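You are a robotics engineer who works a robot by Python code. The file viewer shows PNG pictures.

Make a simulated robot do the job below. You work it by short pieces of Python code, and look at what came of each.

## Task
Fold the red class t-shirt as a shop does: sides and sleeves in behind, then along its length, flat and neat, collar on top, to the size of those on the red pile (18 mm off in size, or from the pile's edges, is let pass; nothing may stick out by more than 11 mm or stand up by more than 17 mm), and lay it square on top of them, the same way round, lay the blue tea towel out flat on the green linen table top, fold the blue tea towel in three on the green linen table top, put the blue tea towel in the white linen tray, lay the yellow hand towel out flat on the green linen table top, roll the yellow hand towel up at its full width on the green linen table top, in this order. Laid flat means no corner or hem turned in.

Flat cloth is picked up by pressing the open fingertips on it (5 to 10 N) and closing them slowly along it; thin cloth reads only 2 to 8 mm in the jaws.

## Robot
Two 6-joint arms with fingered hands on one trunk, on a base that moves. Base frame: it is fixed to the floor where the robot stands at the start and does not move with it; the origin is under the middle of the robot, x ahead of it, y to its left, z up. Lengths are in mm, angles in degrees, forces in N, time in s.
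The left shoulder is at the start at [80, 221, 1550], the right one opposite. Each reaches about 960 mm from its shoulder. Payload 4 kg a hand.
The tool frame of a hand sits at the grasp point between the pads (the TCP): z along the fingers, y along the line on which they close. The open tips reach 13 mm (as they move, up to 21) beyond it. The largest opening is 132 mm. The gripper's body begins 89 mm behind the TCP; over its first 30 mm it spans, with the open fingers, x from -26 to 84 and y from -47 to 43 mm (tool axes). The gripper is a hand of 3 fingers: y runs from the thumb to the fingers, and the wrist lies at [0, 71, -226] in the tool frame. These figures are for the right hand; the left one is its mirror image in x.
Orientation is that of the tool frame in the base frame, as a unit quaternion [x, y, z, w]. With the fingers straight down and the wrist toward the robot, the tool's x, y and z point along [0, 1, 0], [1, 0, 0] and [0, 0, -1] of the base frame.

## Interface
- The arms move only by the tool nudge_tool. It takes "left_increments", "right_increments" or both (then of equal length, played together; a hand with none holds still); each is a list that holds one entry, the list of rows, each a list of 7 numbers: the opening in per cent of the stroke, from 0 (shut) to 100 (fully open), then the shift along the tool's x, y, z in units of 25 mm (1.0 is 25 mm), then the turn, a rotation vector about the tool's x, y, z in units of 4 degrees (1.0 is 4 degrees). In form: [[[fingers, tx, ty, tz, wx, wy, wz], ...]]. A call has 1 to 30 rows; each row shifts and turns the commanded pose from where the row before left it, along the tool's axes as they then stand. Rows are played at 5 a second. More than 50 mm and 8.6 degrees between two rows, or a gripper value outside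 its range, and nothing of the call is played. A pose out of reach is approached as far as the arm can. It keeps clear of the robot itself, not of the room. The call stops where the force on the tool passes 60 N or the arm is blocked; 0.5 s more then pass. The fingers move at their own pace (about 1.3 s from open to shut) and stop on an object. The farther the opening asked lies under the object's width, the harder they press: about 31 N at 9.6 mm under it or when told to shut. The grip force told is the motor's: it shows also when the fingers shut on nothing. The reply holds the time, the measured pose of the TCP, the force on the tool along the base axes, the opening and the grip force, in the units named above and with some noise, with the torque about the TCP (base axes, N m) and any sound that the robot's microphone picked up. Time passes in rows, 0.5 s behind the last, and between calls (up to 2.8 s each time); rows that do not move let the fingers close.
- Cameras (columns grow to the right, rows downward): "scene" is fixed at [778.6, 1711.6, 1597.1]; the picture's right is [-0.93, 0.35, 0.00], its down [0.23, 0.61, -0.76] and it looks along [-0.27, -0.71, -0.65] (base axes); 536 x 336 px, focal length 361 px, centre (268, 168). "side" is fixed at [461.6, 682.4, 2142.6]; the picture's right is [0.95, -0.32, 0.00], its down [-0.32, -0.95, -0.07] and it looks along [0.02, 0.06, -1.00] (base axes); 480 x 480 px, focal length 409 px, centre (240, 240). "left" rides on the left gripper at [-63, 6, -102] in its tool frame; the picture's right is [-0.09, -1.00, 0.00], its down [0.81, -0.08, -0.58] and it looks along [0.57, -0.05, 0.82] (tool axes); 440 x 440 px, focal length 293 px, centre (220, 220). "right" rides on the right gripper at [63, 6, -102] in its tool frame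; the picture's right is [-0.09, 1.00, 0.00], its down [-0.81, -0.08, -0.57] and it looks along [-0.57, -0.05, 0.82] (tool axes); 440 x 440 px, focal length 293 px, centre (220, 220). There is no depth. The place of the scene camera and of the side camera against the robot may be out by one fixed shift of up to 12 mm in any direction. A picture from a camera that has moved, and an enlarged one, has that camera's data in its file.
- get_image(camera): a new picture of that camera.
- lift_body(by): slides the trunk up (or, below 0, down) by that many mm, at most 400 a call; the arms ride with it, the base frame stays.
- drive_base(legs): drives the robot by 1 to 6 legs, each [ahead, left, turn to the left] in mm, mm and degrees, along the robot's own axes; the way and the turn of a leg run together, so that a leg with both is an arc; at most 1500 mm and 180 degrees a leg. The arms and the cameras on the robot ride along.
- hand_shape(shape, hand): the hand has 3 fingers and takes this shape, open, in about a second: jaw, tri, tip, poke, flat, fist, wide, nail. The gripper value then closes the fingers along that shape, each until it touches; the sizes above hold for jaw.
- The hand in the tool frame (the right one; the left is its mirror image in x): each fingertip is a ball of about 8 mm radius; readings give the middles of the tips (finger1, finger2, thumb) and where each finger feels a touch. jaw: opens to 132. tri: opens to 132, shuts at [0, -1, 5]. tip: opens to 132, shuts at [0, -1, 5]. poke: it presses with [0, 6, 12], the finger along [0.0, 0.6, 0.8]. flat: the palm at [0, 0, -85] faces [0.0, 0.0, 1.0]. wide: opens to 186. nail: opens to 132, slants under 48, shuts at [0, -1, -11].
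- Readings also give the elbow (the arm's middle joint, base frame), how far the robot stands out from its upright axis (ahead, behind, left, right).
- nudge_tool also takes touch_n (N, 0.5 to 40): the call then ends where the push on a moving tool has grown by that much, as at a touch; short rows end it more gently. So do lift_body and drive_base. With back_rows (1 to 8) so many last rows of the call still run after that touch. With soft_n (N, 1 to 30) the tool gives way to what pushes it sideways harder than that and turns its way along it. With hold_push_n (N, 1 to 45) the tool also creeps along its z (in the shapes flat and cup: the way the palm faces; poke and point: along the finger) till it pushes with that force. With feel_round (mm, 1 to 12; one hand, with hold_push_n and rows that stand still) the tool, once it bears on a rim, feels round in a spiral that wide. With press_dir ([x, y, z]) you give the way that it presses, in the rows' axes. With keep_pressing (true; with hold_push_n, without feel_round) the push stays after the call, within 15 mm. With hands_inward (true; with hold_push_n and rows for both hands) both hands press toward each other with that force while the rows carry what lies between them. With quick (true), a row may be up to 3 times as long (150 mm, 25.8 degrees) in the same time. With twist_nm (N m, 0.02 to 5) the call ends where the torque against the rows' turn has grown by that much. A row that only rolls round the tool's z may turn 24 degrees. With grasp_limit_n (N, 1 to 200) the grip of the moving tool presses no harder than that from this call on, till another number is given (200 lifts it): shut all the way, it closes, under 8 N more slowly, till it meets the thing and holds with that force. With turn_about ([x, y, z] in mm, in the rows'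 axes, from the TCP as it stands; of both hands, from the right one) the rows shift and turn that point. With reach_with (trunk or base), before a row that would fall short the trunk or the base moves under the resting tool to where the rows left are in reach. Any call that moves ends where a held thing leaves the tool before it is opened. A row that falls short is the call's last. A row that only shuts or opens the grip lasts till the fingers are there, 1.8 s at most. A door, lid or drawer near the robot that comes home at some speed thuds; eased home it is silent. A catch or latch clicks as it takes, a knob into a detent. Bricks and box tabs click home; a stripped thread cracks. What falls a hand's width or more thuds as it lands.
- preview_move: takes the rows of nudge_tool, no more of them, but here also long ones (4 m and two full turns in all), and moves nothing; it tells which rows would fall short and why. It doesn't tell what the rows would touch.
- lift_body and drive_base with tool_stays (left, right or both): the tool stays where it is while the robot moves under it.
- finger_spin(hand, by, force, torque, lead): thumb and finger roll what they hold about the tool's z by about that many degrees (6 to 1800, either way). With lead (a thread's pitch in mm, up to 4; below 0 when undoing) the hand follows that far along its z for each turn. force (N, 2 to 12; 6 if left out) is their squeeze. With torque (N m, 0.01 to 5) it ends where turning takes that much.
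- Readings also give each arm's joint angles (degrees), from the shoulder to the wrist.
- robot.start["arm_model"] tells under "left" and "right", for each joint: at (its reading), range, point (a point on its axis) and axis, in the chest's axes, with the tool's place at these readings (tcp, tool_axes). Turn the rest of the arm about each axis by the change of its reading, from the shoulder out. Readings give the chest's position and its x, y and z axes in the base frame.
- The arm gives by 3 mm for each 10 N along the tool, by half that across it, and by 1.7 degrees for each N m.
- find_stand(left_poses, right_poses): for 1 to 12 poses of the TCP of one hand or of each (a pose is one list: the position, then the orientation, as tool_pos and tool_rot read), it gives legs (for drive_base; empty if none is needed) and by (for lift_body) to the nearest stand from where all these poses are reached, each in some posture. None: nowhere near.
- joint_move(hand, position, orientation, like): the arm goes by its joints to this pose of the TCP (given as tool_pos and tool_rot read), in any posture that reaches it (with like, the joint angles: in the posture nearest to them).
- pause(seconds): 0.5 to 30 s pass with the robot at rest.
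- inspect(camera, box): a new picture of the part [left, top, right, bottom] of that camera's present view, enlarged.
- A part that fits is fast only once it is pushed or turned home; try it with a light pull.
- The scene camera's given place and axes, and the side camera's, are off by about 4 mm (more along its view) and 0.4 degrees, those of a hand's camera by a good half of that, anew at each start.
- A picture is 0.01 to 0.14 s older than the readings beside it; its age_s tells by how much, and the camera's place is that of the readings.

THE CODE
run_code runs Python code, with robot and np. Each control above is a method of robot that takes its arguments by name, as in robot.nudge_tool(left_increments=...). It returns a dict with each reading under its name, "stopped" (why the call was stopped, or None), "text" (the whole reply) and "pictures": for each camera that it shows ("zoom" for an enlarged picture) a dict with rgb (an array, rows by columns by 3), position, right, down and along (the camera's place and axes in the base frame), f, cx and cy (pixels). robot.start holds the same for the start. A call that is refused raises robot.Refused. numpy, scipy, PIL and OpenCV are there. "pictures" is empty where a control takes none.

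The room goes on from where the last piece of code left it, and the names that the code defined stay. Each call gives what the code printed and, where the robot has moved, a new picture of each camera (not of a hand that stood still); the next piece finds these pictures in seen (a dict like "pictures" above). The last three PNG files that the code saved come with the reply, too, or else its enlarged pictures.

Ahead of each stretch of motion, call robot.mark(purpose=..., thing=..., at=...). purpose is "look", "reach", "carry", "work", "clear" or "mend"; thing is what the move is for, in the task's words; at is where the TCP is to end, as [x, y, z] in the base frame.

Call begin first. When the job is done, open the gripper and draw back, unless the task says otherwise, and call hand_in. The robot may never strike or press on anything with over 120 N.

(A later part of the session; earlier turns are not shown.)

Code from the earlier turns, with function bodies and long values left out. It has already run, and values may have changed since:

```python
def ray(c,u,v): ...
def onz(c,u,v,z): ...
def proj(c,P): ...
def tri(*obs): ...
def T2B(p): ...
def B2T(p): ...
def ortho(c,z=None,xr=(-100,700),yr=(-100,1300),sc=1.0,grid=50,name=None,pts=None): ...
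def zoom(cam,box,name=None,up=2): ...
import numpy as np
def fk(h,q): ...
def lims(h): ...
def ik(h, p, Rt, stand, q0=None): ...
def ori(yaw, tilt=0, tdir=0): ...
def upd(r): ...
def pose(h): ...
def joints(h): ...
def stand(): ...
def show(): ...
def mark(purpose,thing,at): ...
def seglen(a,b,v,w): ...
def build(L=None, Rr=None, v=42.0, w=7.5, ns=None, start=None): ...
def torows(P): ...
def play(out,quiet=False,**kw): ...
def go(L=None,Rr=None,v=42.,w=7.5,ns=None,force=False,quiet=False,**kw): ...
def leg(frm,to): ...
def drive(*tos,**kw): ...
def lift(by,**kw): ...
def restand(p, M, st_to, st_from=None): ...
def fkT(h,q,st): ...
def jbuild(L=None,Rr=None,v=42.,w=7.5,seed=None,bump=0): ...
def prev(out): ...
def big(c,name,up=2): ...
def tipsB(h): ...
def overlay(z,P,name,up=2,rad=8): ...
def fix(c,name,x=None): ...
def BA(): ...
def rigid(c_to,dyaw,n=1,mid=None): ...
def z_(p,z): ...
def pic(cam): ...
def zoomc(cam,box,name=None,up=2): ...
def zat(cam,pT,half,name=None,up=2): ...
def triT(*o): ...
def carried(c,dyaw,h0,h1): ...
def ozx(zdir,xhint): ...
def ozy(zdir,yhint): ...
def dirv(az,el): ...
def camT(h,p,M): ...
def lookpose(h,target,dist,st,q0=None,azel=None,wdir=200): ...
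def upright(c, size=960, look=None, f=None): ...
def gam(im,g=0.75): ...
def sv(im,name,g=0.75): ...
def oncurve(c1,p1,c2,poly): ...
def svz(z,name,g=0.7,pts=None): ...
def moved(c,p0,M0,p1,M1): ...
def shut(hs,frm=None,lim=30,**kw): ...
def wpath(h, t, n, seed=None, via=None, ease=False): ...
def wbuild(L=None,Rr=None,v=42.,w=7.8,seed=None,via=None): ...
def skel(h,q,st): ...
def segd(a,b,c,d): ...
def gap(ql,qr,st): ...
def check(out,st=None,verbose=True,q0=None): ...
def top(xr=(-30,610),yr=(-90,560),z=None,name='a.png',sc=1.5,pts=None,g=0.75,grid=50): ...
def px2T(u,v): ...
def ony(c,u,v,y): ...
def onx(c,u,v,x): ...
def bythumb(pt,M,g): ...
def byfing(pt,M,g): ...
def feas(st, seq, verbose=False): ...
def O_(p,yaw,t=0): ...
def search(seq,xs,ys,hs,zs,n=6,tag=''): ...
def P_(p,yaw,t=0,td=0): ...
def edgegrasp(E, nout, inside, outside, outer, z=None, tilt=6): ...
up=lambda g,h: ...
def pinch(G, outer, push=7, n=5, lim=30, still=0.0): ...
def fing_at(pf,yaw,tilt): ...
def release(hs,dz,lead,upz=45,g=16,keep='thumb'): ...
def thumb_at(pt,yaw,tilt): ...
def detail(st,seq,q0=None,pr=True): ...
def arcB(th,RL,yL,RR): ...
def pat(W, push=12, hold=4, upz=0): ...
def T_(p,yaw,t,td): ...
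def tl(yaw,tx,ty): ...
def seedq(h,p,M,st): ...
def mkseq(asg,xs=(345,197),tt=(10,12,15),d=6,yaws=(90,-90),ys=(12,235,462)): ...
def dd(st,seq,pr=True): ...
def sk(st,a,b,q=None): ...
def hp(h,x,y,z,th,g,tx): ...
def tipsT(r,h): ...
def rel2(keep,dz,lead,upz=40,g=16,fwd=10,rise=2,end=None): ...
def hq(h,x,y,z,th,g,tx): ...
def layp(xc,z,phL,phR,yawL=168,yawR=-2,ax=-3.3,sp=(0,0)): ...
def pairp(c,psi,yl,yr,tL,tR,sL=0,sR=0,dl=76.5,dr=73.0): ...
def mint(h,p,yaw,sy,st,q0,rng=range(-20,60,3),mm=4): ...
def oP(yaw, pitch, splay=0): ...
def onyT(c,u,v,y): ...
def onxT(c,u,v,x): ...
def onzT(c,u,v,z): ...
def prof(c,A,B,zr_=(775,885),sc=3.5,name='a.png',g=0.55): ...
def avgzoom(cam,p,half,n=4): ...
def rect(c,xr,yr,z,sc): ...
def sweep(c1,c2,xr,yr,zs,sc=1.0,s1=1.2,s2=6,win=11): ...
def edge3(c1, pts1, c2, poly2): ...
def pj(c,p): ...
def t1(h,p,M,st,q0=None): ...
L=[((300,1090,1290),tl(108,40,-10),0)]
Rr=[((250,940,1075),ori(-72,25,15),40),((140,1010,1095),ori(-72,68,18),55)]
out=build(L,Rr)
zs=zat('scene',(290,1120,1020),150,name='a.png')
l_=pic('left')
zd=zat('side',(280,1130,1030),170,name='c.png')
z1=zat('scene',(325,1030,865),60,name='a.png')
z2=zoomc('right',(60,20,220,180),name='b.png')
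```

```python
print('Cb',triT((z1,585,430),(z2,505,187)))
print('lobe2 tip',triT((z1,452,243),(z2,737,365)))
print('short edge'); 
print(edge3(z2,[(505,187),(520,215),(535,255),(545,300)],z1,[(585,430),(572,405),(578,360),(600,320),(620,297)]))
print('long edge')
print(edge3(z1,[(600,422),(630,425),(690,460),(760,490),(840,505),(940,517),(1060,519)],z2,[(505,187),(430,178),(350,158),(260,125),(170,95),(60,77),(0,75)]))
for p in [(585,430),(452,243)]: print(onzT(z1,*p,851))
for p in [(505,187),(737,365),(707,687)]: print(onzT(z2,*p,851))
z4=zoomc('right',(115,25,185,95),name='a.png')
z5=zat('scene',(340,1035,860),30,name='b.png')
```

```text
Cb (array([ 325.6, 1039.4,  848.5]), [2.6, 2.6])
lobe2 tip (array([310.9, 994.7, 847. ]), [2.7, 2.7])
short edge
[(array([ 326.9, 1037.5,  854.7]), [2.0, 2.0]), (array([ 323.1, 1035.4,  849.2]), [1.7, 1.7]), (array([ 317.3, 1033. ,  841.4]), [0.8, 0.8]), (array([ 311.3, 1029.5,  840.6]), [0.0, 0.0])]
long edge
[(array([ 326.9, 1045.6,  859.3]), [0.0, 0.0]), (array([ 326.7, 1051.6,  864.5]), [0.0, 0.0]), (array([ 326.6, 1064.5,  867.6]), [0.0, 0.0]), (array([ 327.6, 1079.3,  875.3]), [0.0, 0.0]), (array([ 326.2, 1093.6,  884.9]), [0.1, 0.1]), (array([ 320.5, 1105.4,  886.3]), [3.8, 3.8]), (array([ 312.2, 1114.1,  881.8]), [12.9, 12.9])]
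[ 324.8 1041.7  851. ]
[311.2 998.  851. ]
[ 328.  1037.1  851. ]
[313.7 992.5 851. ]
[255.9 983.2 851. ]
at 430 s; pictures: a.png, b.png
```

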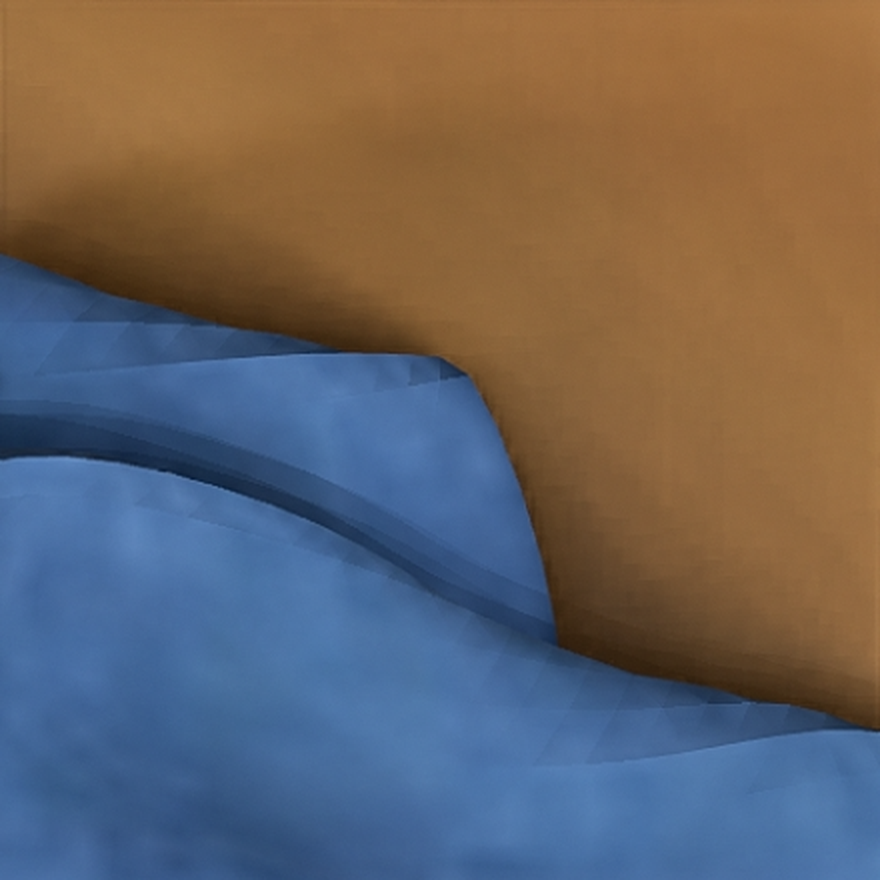

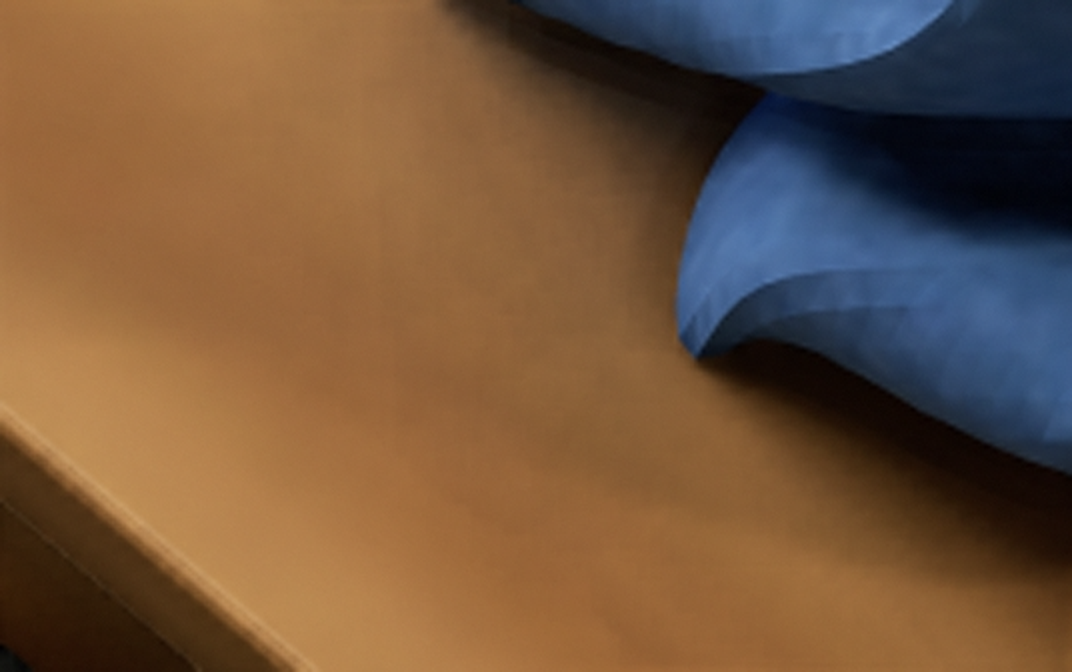

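```python
st=(-282,896,0,1552)
for yl,tx in ((50,45),(50,55),(30,55),(10,55),(70,45)):
    print(yl,tx,sk(st,((290,1010,1380),ori(yl,tx,-10)),((260,820,1060),ori(-25,55,65)))[:2])
for yr in (-60,-40,-20,0,15):
  for t in (45,65,85):
    print(yr,t,sk(st,((290,1010,1380),ori(40,50,-10)),((280,960,1000),ori(yr,t,yr+90)))[:2], sk(st,((290,1010,1380),ori(40,50,-10)),((280,960,1220),ori(yr,t,yr+90)))[0][1])
```

```text
50 45 ([('l', 48, 0, [-2, 21, 135, 48, -115, 77]), ('r', 7, 0, [6, 9, 87, 64, -115, 18])], (247, 3, 4))
50 55 ([('l', 21, 0, [-2, 20, 138, 45, -115, 71]), ('r', 7, 0, [6, 9, 87, 64, -115, 18])], (254, 3, 4))
30 55 ([('l', 52, 0, [-5, 15, 139, 33, -115, 49]), ('r', 7, 0, [6, 9, 87, 64, -115, 18])], (243, 3, 4))
10 55 ([('l', 72, 0, [-9, 12, 139, 17, -115, 26]), ('r', 7, 0, [6, 9, 87, 64, -115, 18])], (237, 3, 4))
70 45 ([('l', 9, 0, [-1, 26, 134, 52, -115, 97]), ('r', 7, 0, [6, 9, 87, 64, -115, 18])], (260, 3, 4))
-60 45 ([('l', 52, 0, [-3, 18, 137, 41, -115, 63]), ('r', 0, 49, [-21, 3, 89, 52, -66, 54])], (194, 3, 4)) ('r', 0, 25, [-21, 12, 117, 46, -90, 81])
-60 65 ([('l', 52, 0, [-3, 18, 137, 41, -115, 63]), ('r', 0, 63, [-20, -2, 84, 72, -52, 22])], (222, 3, 4)) ('r', 0, 28, [-20, 1, 119, 53, -70, 60])
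-60 85 ([('l', 52, 0, [-3, 18, 137, 41, -115, 63]), ('r', 0, 62, [-20, -1, 70, 102, -52, -20])], (250, 0, 2)) ('r', 0, 35, [-20, -6, 112, 72, -54, 28])
-40 45 ([('l', 52, 0, [-3, 18, 137, 41, -115, 63]), ('r', 0, 29, [-16, 10, 81, 57, -86, 37])], (195, 3, 4)) ('r', 0, 10, [-16, 18, 109, 60, -105, 67])
-40 65 ([('l', 52, 0, [-3, 18, 137, 41, -115, 63]), ('r', 0, 36, [-12, 6, 75, 72, -79, 11])], (224, 3, 4)) ('r', 0, 24, [-12, 8, 110, 69, -91, 46])
-40 85 ([('l', 52, 0, [-3, 18, 137, 41, -115, 63]), ('r', 0, 36, [-10, 9, 58, 90, -79, -19])], (266, 3, 4)) ('r', 0, 34, [-10, 3, 103, 83, -81, 20])
-20 45 ([('l', 52, 0, [-3, 18, 137, 41, -115, 63]), ('r', 0, 12, [-13, 20, 67, 56, -103, 21])], (195, 3, 4)) ('r', 16, 0, [-13, 23, 99, 67, -115, 54])
-20 65 ([('l', 52, 0, [-3, 18, 137, 41, -115, 63]), ('r', 0, 16, [-9, 19, 58, 68, -99, -1])], (226, 3, 4)) ('r', 0, 5, [-9, 18, 96, 78, -110, 36])
-20 85 ([('l', 52, 0, [-3, 18, 137, 41, -115, 63]), ('r', 0, 16, [-6, 27, 30, 79, -99, -31])], (268, 3, 4)) ('r', 0, 11, [-6, 14, 88, 89, -104, 16])
0 45 ([('l', 52, 0, [-3, 18, 137, 41, -115, 63]), ('r', 0, 2, [-13, 33, 46, 47, -113, 2])], (195, 3, 4)) ('r', 70, 0, [-14, 23, 93, 69, -115, 40])
0 65 ([('l', 52, 0, [-3, 18, 137, 41, -115, 63]), ('r', 0, 9, [-9, 44, 14, 55, -106, -26])], (226, 3, 4)) ('r', 44, 0, [-9, 22, 87, 80, -115, 27])
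0 85 ([('l', 52, 0, [-3, 18, 137, 41, -115, 63]), ('r', 31, 8, [-6, 40, 12, 65, -107, -39])], (247, 3, 4)) ('r', 30, 0, [-7, 22, 76, 91, -115, 11])
15 45 ([('l', 52, 0, [-3, 18, 137, 41, -115, 63]), ('r', 3, 6, [-15, 51, 12, 35, -109, -20])], (156, 3, 1)) ('r', 111, 0, [-14, 24, 89, 67, -115, 29])
15 65 ([('l', 52, 0, [-3, 18, 137, 41, -115, 63]), ('r', 27, 5, [-10, 47, 12, 45, -110, -32])], (205, 3, 1)) ('r', 90, 0, [-11, 24, 83, 80, -115, 21])
15 85 ([('l', 52, 0, [-3, 18, 137, 41, -115, 63]), ('r', 60, 3, [-8, 43, 12, 55, -112, -40])], (230, 3, 4)) ('r', 79, 0, [-9, 23, 74, 92, -115, 10])
at 430 s; pictures: none, as the robot has not moved
```

```python
for by in (896,760):
  st=(-282,by,0,1552)
  for yl,tx,td in ((50,45,-10),(50,60,-15),(30,60,-15),(70,45,-20),(60,55,-25)):
    for x in (290,360):
      print(by,yl,tx,x,sk(st,((x,880,1295),ori(yl,tx,td)),((x-10,720,1000),ori(-40,55,50)))[:2])
```

```text
896 50 45 290 ([('l', 0, 2, [-22, 22, 124, 32, -113, 79]), ('r', 0, 5, [19, 9, 77, 60, -110, 10])], (219, 3, 4))
896 50 45 360 ([('l', 0, 6, [-19, 29, 111, 32, -109, 74]), ('r', 0, 10, [16, 21, 60, 60, -105, 7])], (219, 3, 4))
896 50 60 290 ([('l', 0, 17, [-21, 11, 130, 32, -96, 68]), ('r', 0, 5, [19, 9, 77, 60, -110, 10])], (218, 3, 4))
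896 50 60 360 ([('l', 0, 21, [-17, 19, 117, 34, -94, 64]), ('r', 0, 10, [16, 21, 60, 60, -105, 7])], (218, 3, 4))
896 30 60 290 ([('l', 0, 6, [-23, 15, 129, 25, -109, 53]), ('r', 0, 5, [19, 9, 77, 60, -110, 10])], (218, 3, 4))
896 30 60 360 ([('l', 0, 9, [-19, 22, 116, 26, -106, 49]), ('r', 0, 10, [16, 21, 60, 60, -105, 7])], (218, 3, 4))
896 70 45 290 ([('l', 0, 18, [-17, 17, 126, 42, -97, 94]), ('r', 0, 5, [19, 9, 77, 60, -110, 10])], (220, 3, 4))
896 70 45 360 ([('l', 0, 21, [-14, 24, 113, 44, -94, 89]), ('r', 0, 10, [16, 21, 60, 60, -105, 7])], (220, 3, 4))
896 60 55 290 ([('l', 0, 20, [-15, 12, 127, 48, -94, 78]), ('r', 0, 5, [19, 9, 77, 60, -110, 10])], (220, 3, 4))
896 60 55 360 ([('l', 0, 23, [-12, 20, 114, 49, -92, 73]), ('r', 0, 10, [16, 21, 60, 60, -105, 7])], (220, 3, 4))
760 50 45 290 ([('l', 19, 0, [-2, 14, 131, 43, -115, 69]), ('r', 0, 21, [0, 6, 81, 64, -94, 19])], (211, 3, 4))
760 50 45 360 ([('l', 8, 0, [-2, 25, 117, 42, -115, 66]), ('r', 0, 23, [0, 18, 66, 63, -92, 16])], (216, 3, 4))
760 50 60 290 ([('l', 0, 9, [2, 8, 134, 48, -106, 58]), ('r', 0, 21, [0, 6, 81, 64, -94, 19])], (218, 3, 4))
760 50 60 360 ([('l', 0, 12, [2, 17, 121, 47, -103, 55]), ('r', 0, 23, [0, 18, 66, 63, -92, 16])], (218, 3, 4))
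760 30 60 290 ([('l', 5, 0, [-1, 10, 134, 38, -115, 42]), ('r', 0, 21, [0, 6, 81, 64, -94, 19])], (216, 3, 4))
760 30 60 360 ([('l', 0, 1, [-1, 19, 121, 37, -114, 39]), ('r', 0, 23, [0, 18, 66, 63, -92, 16])], (218, 3, 4))
760 70 45 290 ([('l', 0, 8, [4, 15, 129, 58, -107, 87]), ('r', 0, 21, [0, 6, 81, 64, -94, 19])], (220, 3, 4))
760 70 45 360 ([('l', 0, 11, [3, 23, 116, 56, -104, 82]), ('r', 0, 23, [0, 18, 66, 63, -92, 16])], (220, 3, 4))
760 60 55 290 ([('l', 0, 10, [7, 11, 129, 63, -105, 70]), ('r', 0, 21, [0, 6, 81, 64, -94, 19])], (220, 3, 4))
760 60 55 360 ([('l', 0, 12, [6, 19, 116, 61, -103, 66]), ('r', 0, 23, [0, 18, 66, 63, -92, 16])], (220, 3, 4))
at 430 s; pictures: none, as the robot has not moved
```

```python
mark('carry','blue tea towel',(290,870,1292))
L=[((293,1100,1275),ori(80,40,-25),0),((290,870,1292),ori(60,52,-25),0)]
Rr=[((290,850,1050),ori(-62,20,30),35),((240,710,1020),ori(-52,52,38),50)]
r=go(L,Rr,v=35)
zs=zat('scene',(290,870,1040),230,name='a.png')
r_=pic('right'); svz(r_,'b.png')
l_=pic('left'); svz(l_,'c.png')
```

```text
t 433.5 stand [-2.8240e+02  8.9590e+02 -1.0000e-01  1.5523e+03] stopped None
  left [ 288.8  868.5 1293.9] y [0.47 0.88 0.07] z [ 0.72 -0.33 -0.61] w 0.1 g 13.7 F [ 0.4 -0.6 -0.3] q [-17.  14. 126.  46. -95.  81.]
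  right [ 239.7  707.1 1021.7] y [ 0.61 -0.79 -0.  ] z [ 0.62  0.48 -0.62] w 65.4 g 0.0 F [-0.3 -0.2 -0.5] q [  20.   -2.   96.   62. -105.   23.]
at 435 s; pictures: scene, right, left, side, a.png, b.png, c.png
```

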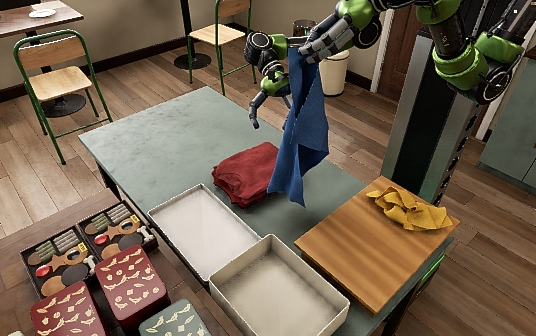

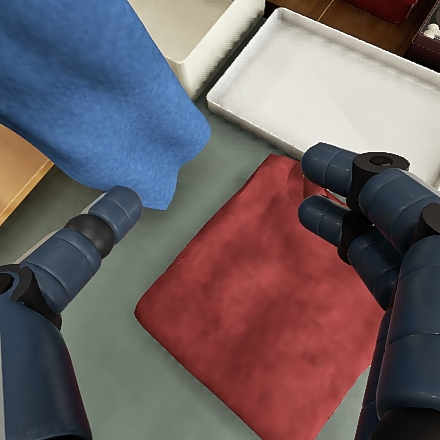

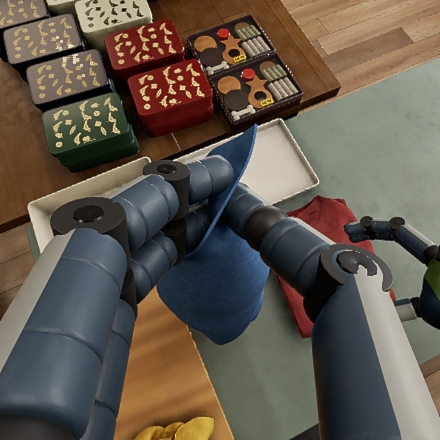

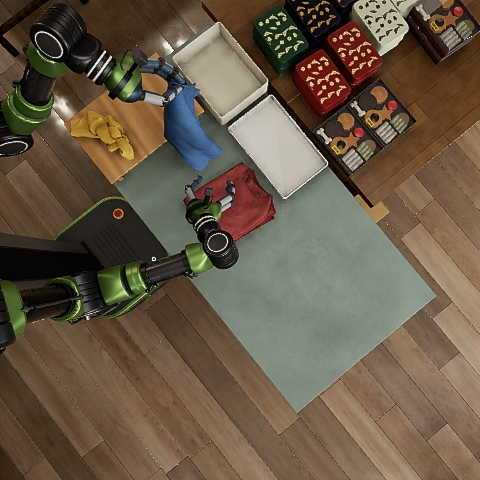

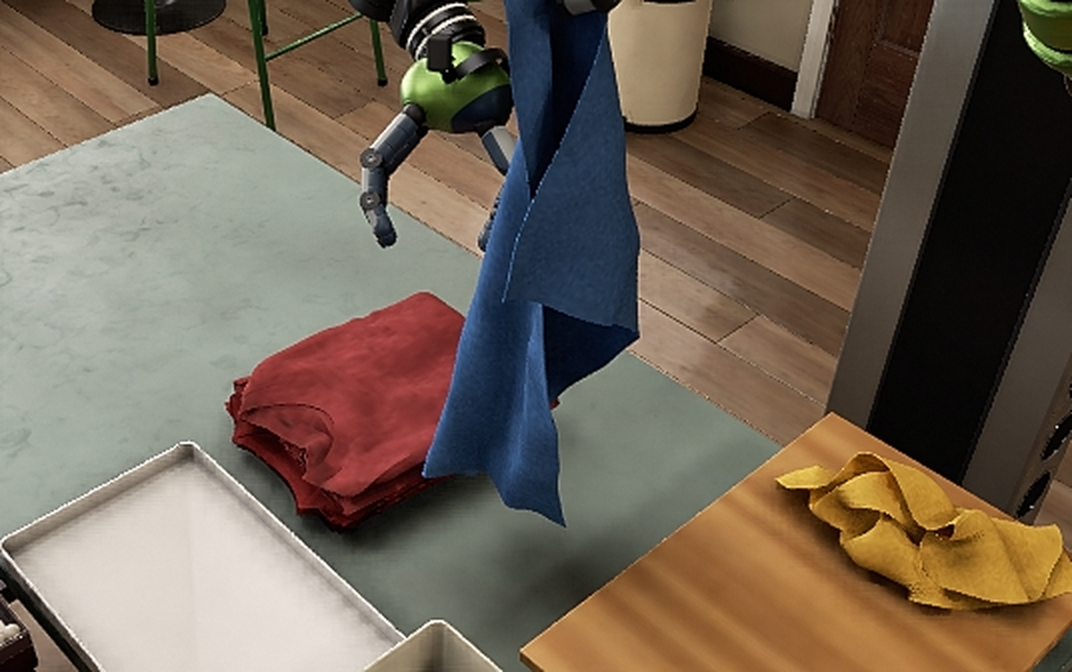

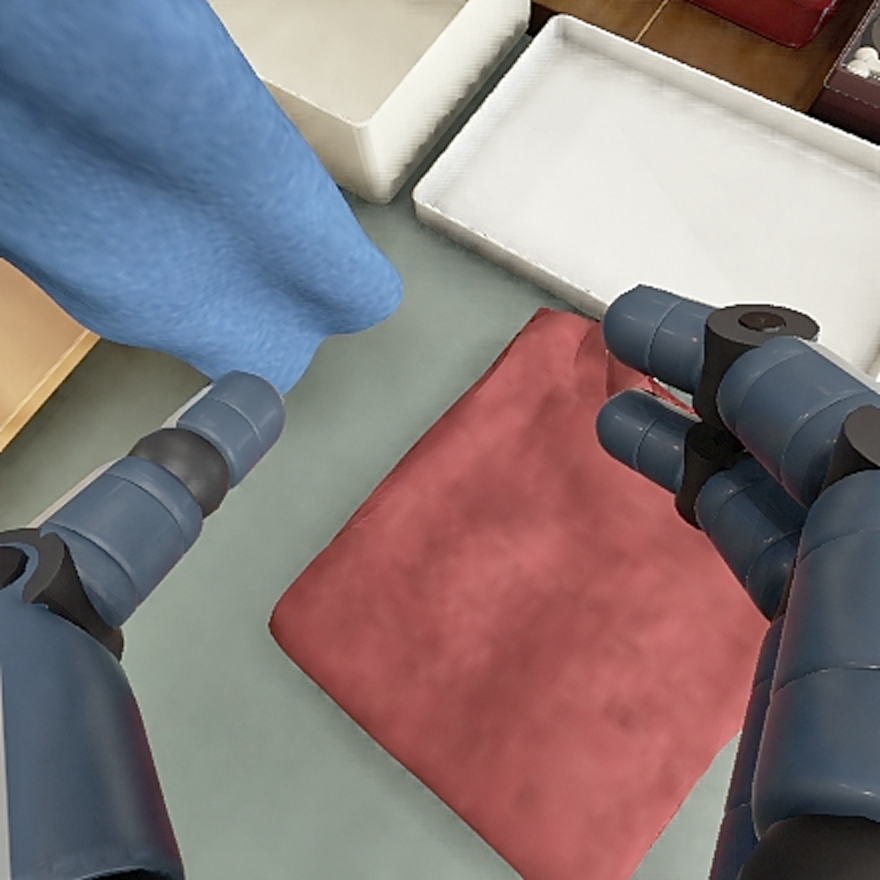

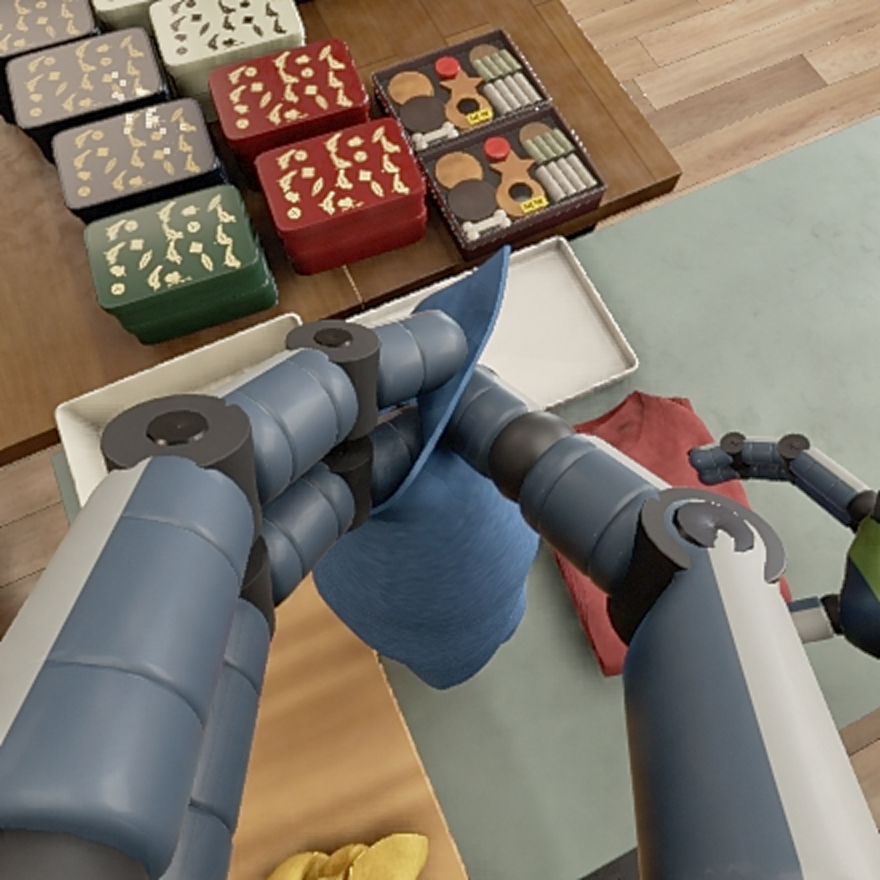

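```python
zs=zat('scene',(310,860,1000),130,name='a.png')
zd=zat('side',(310,860,1050),130,name='b.png')
zr=zoomc('right',(0,10,240,250),name='c.png')
```

```text
at 439 s; pictures: a.png, b.png, c.png
```

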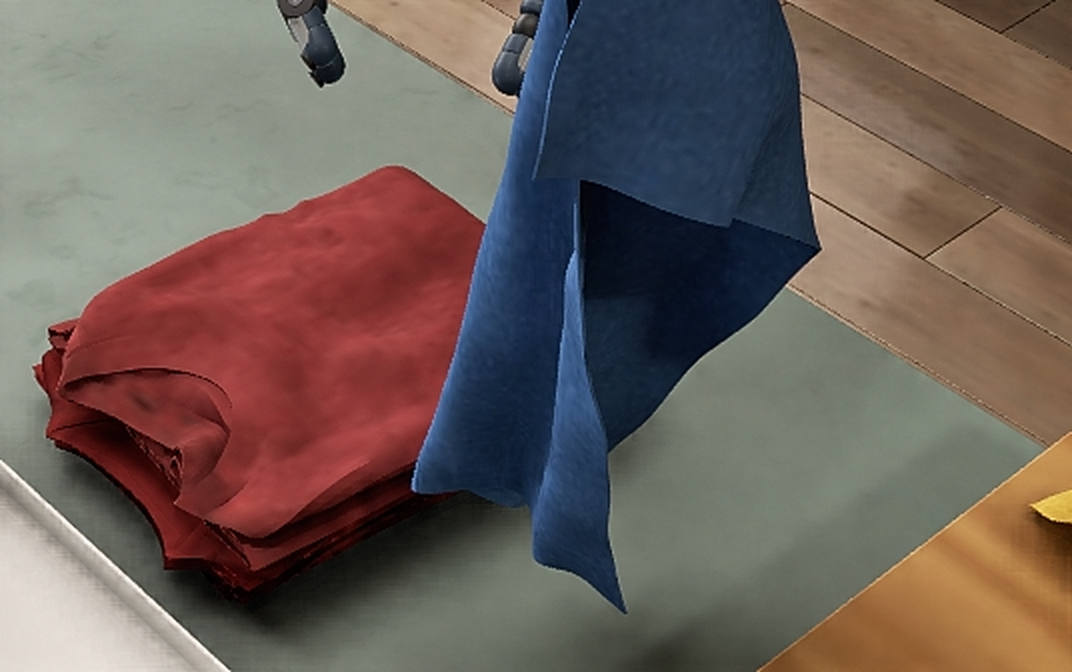

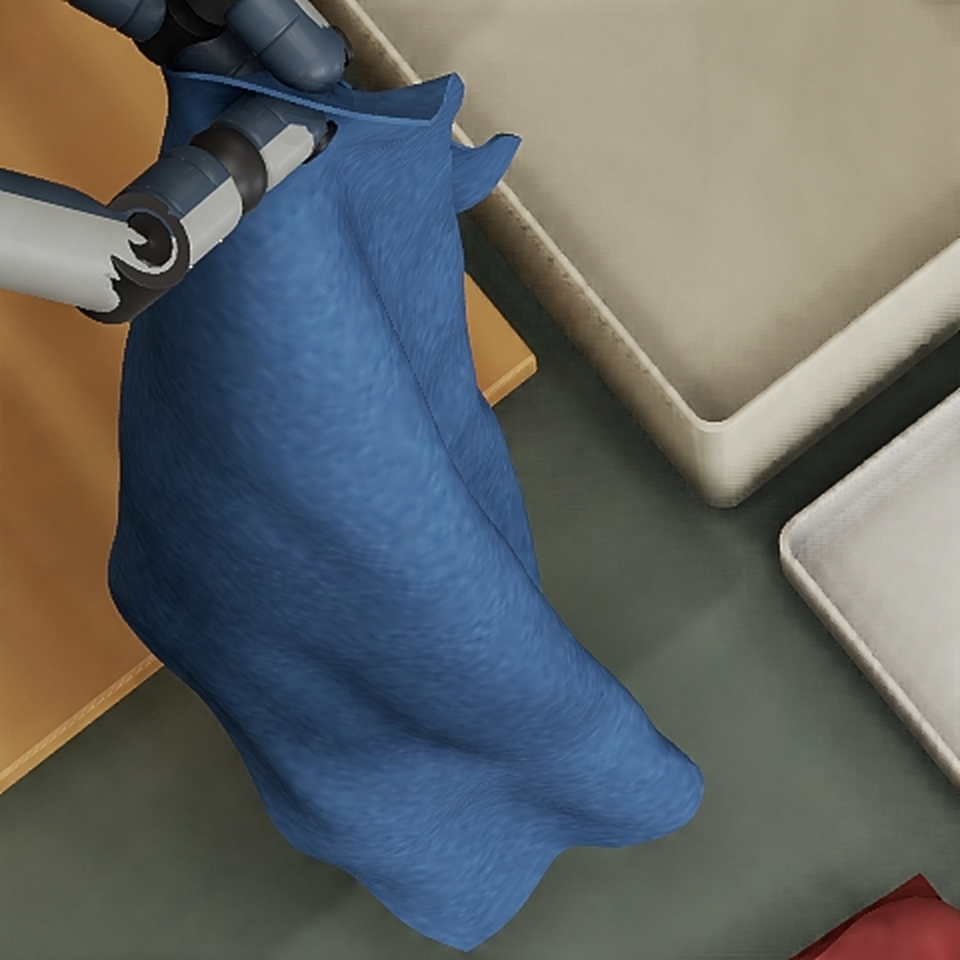

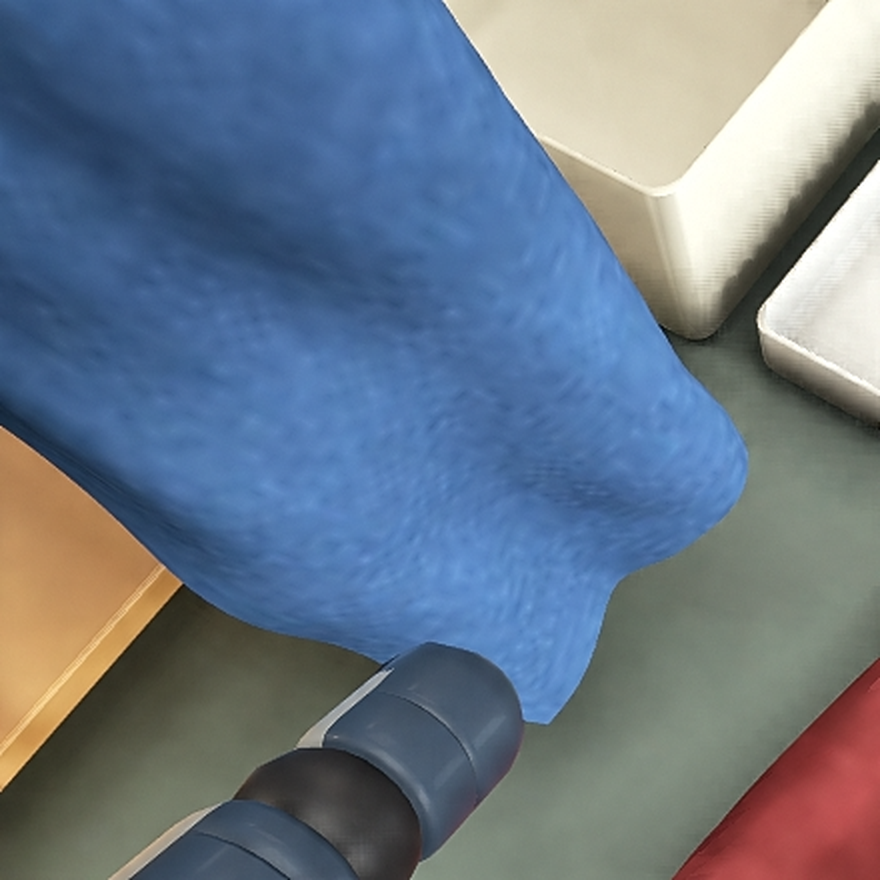

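```python
print('C2',triT((zd,467,950),(zr,545,722)))
print('lobe',triT((zd,700,790),(zr,745,470),(zs,413,488)))
print('Ca',triT((zd,520,140),(zs,533,178)))
for z in (870,890,910,930): 
    p=onzT(zs,626,613,z); print('Cb',p,pj(zd,p).round(),pj(zr,p).round(), np.linalg.norm(p-pose('left')[0]).round())
for bx,by in ((-282,896),(-400,896),(-400,760),(-400,660)):
  st=(bx,by,0,1552)
  for yl,tx,td in ((150,45,20),(160,45,45),(150,40,50)):
    for yr,tr in ((-90,90),(-70,95),(-55,100)):
      s=sk(st,((290,870,1292),ori(yl,tx,td)),((250,860,925),ori(yr,tr,yr+90)))
      print(bx,by,(yl,tx,td),(yr,tr),s[:2])
```

```text
C2 (array([240.5, 815.1, 852.7]), [0.1, 0.1])
lobe (array([324.2, 800.6, 883.8]), [1.9, 1.6, 1.4])
Ca (array([ 360.2,  900.4, 1125.6]), [1.1, 1.1])
Cb [296.5 904.3 870. ] [424. 609.] [413. 399.] 425.0
Cb [310.5 916.2 890. ] [429. 531.] [383. 301.] 407.0
Cb [324.5 928.1 910. ] [433. 450.] [351. 194.] 390.0
Cb [338.4 940.  930. ] [437. 368.] [315.  76.] 374.0
-282 896 (150, 45, 20) (-90, 90) ([('l', 0, 3, [-42, 14, 123, -33, -67, 169]), ('r', 0, 3, [-28, -3, 53, 161, -42, -76])], (201, 1, 0))
-282 896 (150, 45, 20) (-70, 95) ([('l', 0, 3, [-42, 14, 123, -33, -67, 169]), ('r', 0, 38, [-10, 3, 40, 123, -67, -58])], (183, 1, 0))
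-282 896 (150, 45, 20) (-55, 100) ([('l', 0, 3, [-42, 14, 123, -33, -67, 169]), ('r', 9, 10, [-1, 19, 12, 107, -87, -66])], (146, 1, 0))
-282 896 (160, 45, 45) (-90, 90) ([('l', 2, 0, [-46, 23, 111, -48, -80, 172]), ('r', 0, 3, [-28, -3, 53, 161, -42, -76])], (178, 1, 0))
-282 896 (160, 45, 45) (-70, 95) ([('l', 2, 0, [-46, 23, 111, -48, -80, 172]), ('r', 0, 38, [-10, 3, 40, 123, -67, -58])], (158, 1, 0))
-282 896 (160, 45, 45) (-55, 100) ([('l', 2, 0, [-46, 23, 111, -48, -80, 172]), ('r', 9, 10, [-1, 19, 12, 107, -87, -66])], (115, 1, 0))
-282 896 (150, 40, 50) (-90, 90) ([('l', 0, 10, [-43, 26, 110, -38, -88, 162]), ('r', 0, 3, [-28, -3, 53, 161, -42, -76])], (182, 0, 1))
-282 896 (150, 40, 50) (-70, 95) ([('l', 0, 10, [-43, 26, 110, -38, -88, 162]), ('r', 0, 38, [-10, 3, 40, 123, -67, -58])], (171, 1, 0))
-282 896 (150, 40, 50) (-55, 100) ([('l', 0, 10, [-43, 26, 110, -38, -88, 162]), ('r', 9, 10, [-1, 19, 12, 107, -87, -66])], (131, 1, 0))
-400 896 (150, 45, 20) (-90, 90) ([('l', 0, 6, [-32, 25, 104, -25, -58, 166]), ('r', 2, 10, [-19, 24, 12, 154, -56, -75])], (124, 1, 0))
-400 896 (150, 45, 20) (-70, 95) ([('l', 0, 6, [-32, 25, 104, -25, -58, 166]), ('r', 21, 10, [-7, 25, 12, 122, -68, -61])], (151, 1, 0))
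-400 896 (150, 45, 20) (-55, 100) ([('l', 0, 6, [-32, 25, 104, -25, -58, 166]), ('r', 47, 10, [-2, 27, 12, 106, -77, -55])], (161, 1, 0))
-400 896 (160, 45, 45) (-90, 90) ([('l', 5, 0, [-37, 34, 92, -42, -70, 172]), ('r', 2, 10, [-19, 24, 12, 154, -56, -75])], (101, 1, 0))
-400 896 (160, 45, 45) (-70, 95) ([('l', 5, 0, [-37, 34, 92, -42, -70, 172]), ('r', 21, 10, [-7, 25, 12, 122, -68, -61])], (125, 1, 0))
-400 896 (160, 45, 45) (-55, 100) ([('l', 5, 0, [-37, 34, 92, -42, -70, 172]), ('r', 47, 10, [-2, 27, 12, 106, -77, -55])], (134, 1, 0))
-400 896 (150, 40, 50) (-90, 90) ([('l', 0, 10, [-35, 38, 89, -32, -77, 162]), ('r', 2, 10, [-19, 24, 12, 154, -56, -75])], (111, 0, 0))
-400 896 (150, 40, 50) (-70, 95) ([('l', 0, 10, [-35, 38, 89, -32, -77, 162]), ('r', 21, 10, [-7, 25, 12, 122, -68, -61])], (137, 1, 0))
-400 896 (150, 40, 50) (-55, 100) ([('l', 0, 10, [-35, 38, 89, -32, -77, 162]), ('r', 47, 10, [-2, 27, 12, 106, -77, -55])], (146, 1, 0))
-400 760 (150, 45, 20) (-90, 90) ([('l', 0, 21, [-17, 18, 115, -7, -59, 151]), ('r', 27, 10, [-36, 29, 12, -8, 44, 97])], (129, 1, 1))
-400 760 (150, 45, 20) (-70, 95) ([('l', 0, 21, [-17, 18, 115, -7, -59, 151]), ('r', 36, 10, [-26, 28, 12, 138, -55, -64])], (166, 1, 0))
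-400 760 (150, 45, 20) (-55, 100) ([('l', 0, 21, [-17, 18, 115, -7, -59, 151]), ('r', 56, 10, [-20, 29, 12, 119, -64, -57])], (182, 1, 0))
-400 760 (160, 45, 45) (-90, 90) ([('l', 0, 11, [-24, 25, 107, -30, -68, 161]), ('r', 27, 10, [-36, 29, 12, -8, 44, 97])], (99, 0, 1))
-400 760 (160, 45, 45) (-70, 95) ([('l', 0, 11, [-24, 25, 107, -30, -68, 161]), ('r', 36, 10, [-26, 28, 12, 138, -55, -64])], (132, 1, 0))
-400 760 (160, 45, 45) (-55, 100) ([('l', 0, 11, [-24, 25, 107, -30, -68, 161]), ('r', 56, 10, [-20, 29, 12, 119, -64, -57])], (147, 1, 0))
-400 760 (150, 40, 50) (-90, 90) ([('l', 0, 22, [-22, 30, 105, -21, -78, 150]), ('r', 27, 10, [-36, 29, 12, -8, 44, 97])], (98, 0, 1))
-400 760 (150, 40, 50) (-70, 95) ([('l', 0, 22, [-22, 30, 105, -21, -78, 150]), ('r', 36, 10, [-26, 28, 12, 138, -55, -64])], (139, 0, 0))
-400 760 (150, 40, 50) (-55, 100) ([('l', 0, 22, [-22, 30, 105, -21, -78, 150]), ('r', 56, 10, [-20, 29, 12, 119, -64, -57])], (156, 1, 0))
-400 660 (150, 45, 20) (-90, 90) ([('l', 0, 28, [-3, 16, 119, 8, -60, 140]), ('r', 56, 10, [-44, 34, 12, 1, 35, 94])], (110, 0, 1))
-400 660 (150, 45, 20) (-70, 95) ([('l', 0, 28, [-3, 16, 119, 8, -60, 140]), ('r', 59, 10, [-37, 32, 12, 145, -44, -65])], (156, 0, 1))
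-400 660 (150, 45, 20) (-55, 100) ([('l', 0, 28, [-3, 16, 119, 8, -60, 140]), ('r', 75, 10, [-31, 32, 12, 126, -54, -56])], (184, 1, 1))
-400 660 (160, 45, 45) (-90, 90) ([('l', 0, 21, [-12, 21, 113, -19, -67, 151]), ('r', 56, 10, [-44, 34, 12, 1, 35, 94])], (79, 0, 1))
-400 660 (160, 45, 45) (-70, 95) ([('l', 0, 21, [-12, 21, 113, -19, -67, 151]), ('r', 59, 10, [-37, 32, 12, 145, -44, -65])], (124, 0, 1))
-400 660 (160, 45, 45) (-55, 100) ([('l', 0, 21, [-12, 21, 113, -19, -67, 151]), ('r', 75, 10, [-31, 32, 12, 126, -54, -56])], (150, 1, 1))
-400 660 (150, 40, 50) (-90, 90) ([('l', 0, 31, [-10, 26, 110, -11, -79, 141]), ('r', 56, 10, [-44, 34, 12, 1, 35, 94])], (77, 0, 1))
-400 660 (150, 40, 50) (-70, 95) ([('l', 0, 31, [-10, 26, 110, -11, -79, 141]), ('r', 59, 10, [-37, 32, 12, 145, -44, -65])], (121, 0, 1))
-400 660 (150, 40, 50) (-55, 100) ([('l', 0, 31, [-10, 26, 110, -11, -79, 141]), ('r', 75, 10, [-31, 32, 12, 126, -54, -56])], (148, 0, 1))
at 439 s; pictures: none, as the robot has not moved
```

```python
st=tuple(stand())
for yL in (940,1000):
  for yl,tx,td in ((150,50,35),(155,55,50),(155,45,60),(150,60,50)):
    for yr,tr in ((-70,90),(-55,100)):
      s=sk(st,((300,yL,1400),ori(yl,tx,td)),((260,yL-10,1025),ori(yr,tr,yr+90)))
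      print(yL,(yl,tx,td),(yr,tr),s[:2])
```

```text
940 (150, 50, 35) (-70, 90) ([('l', 0, 19, [-37, 26, 128, -33, -85, 148]), ('r', 0, 50, [-23, -8, 78, 114, -41, -31])], (174, 0, 1))
940 (150, 50, 35) (-55, 100) ([('l', 0, 19, [-37, 26, 128, -33, -85, 148]), ('r', 0, 45, [-13, 1, 62, 111, -70, -40])], (196, 0, 1))
940 (155, 55, 50) (-70, 90) ([('l', 0, 24, [-41, 29, 119, -47, -87, 148]), ('r', 0, 50, [-23, -8, 78, 114, -41, -31])], (163, 0, 1))
940 (155, 55, 50) (-55, 100) ([('l', 0, 24, [-41, 29, 119, -47, -87, 148]), ('r', 0, 45, [-13, 1, 62, 111, -70, -40])], (182, 0, 1))
940 (155, 45, 60) (-70, 90) ([('l', 0, 15, [-38, 37, 114, -42, -100, 148]), ('r', 0, 50, [-23, -8, 78, 114, -41, -31])], (165, 0, 4))
940 (155, 45, 60) (-55, 100) ([('l', 0, 15, [-38, 37, 114, -42, -100, 148]), ('r', 0, 45, [-13, 1, 62, 111, -70, -40])], (188, 0, 1))
940 (150, 60, 50) (-70, 90) ([('l', 0, 28, [-42, 27, 119, -48, -85, 142]), ('r', 0, 50, [-23, -8, 78, 114, -41, -31])], (163, 0, 1))
940 (150, 60, 50) (-55, 100) ([('l', 0, 28, [-42, 27, 119, -48, -85, 142]), ('r', 0, 45, [-13, 1, 62, 111, -70, -40])], (182, 0, 1))
1000 (150, 50, 35) (-70, 90) ([('l', 0, 13, [-29, 23, 134, -26, -86, 144]), ('r', 0, 41, [-33, -4, 74, 123, -33, -38])], (157, 0, 1))
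1000 (150, 50, 35) (-55, 100) ([('l', 0, 13, [-29, 23, 134, -26, -86, 144]), ('r', 0, 47, [-23, 4, 58, 117, -62, -44])], (190, 0, 1))
1000 (155, 55, 50) (-70, 90) ([('l', 0, 21, [-34, 25, 126, -41, -87, 143]), ('r', 0, 41, [-33, -4, 74, 123, -33, -38])], (144, 0, 1))
1000 (155, 55, 50) (-55, 100) ([('l', 0, 21, [-34, 25, 126, -41, -87, 143]), ('r', 0, 47, [-23, 4, 58, 117, -62, -44])], (174, 0, 1))
1000 (155, 45, 60) (-70, 90) ([('l', 0, 14, [-31, 34, 121, -37, -101, 143]), ('r', 0, 41, [-33, -4, 74, 123, -33, -38])], (146, 0, 4))
1000 (155, 45, 60) (-55, 100) ([('l', 0, 14, [-31, 34, 121, -37, -101, 143]), ('r', 0, 47, [-23, 4, 58, 117, -62, -44])], (172, 0, 4))
1000 (150, 60, 50) (-70, 90) ([('l', 0, 20, [-35, 23, 127, -42, -85, 137]), ('r', 0, 41, [-33, -4, 74, 123, -33, -38])], (145, 0, 1))
1000 (150, 60, 50) (-55, 100) ([('l', 0, 20, [-35, 23, 127, -42, -85, 137]), ('r', 0, 47, [-23, 4, 58, 117, -62, -44])], (175, 0, 1))
at 439 s; pictures: none, as the robot has not moved
```

```python
mark('reach','blue tea towel',(150,790,1050))
L=[((300,880,1350),ori(105,52,5),0),((315,890,1398),ori(152,55,45),0)]
Rr=[((190,745,1040),ori(-57,68,33),50),((150,790,1050),ori(-62,80,28),50)]
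r=go(L,Rr,v=35,w=6.5)
r=upd(robot.pause(seconds=1.0))
zs=zat('scene',(300,880,1130),230,name='a.png')
r_=pic('right'); svz(r_,'b.png')
zd=zat('side',(300,880,1100),150,name='c.png')
```

```text
t 443.8 stand [-2.8240e+02  8.9590e+02 -1.0000e-01  1.5522e+03] stopped None
  left [ 315.1  890.  1398.1] y [-0.79  0.56 -0.24] z [ 0.58  0.57 -0.58] w 0.1 g 13.9 F [-0.  -0.1 -0.3] q [-44.  31. 114. -46. -82. 151.]
  right [ 151.2  792.6 1048.8] y [ 0.48 -0.88 -0.  ] z [ 0.87  0.47 -0.18] w 65.5 g 0.0 F [-0.5  0.6 -0.7] q [ 14. -26. 104.  84. -82.  -4.]
at 446 s; pictures: scene, right, left, side, a.png, b.png, c.png
```

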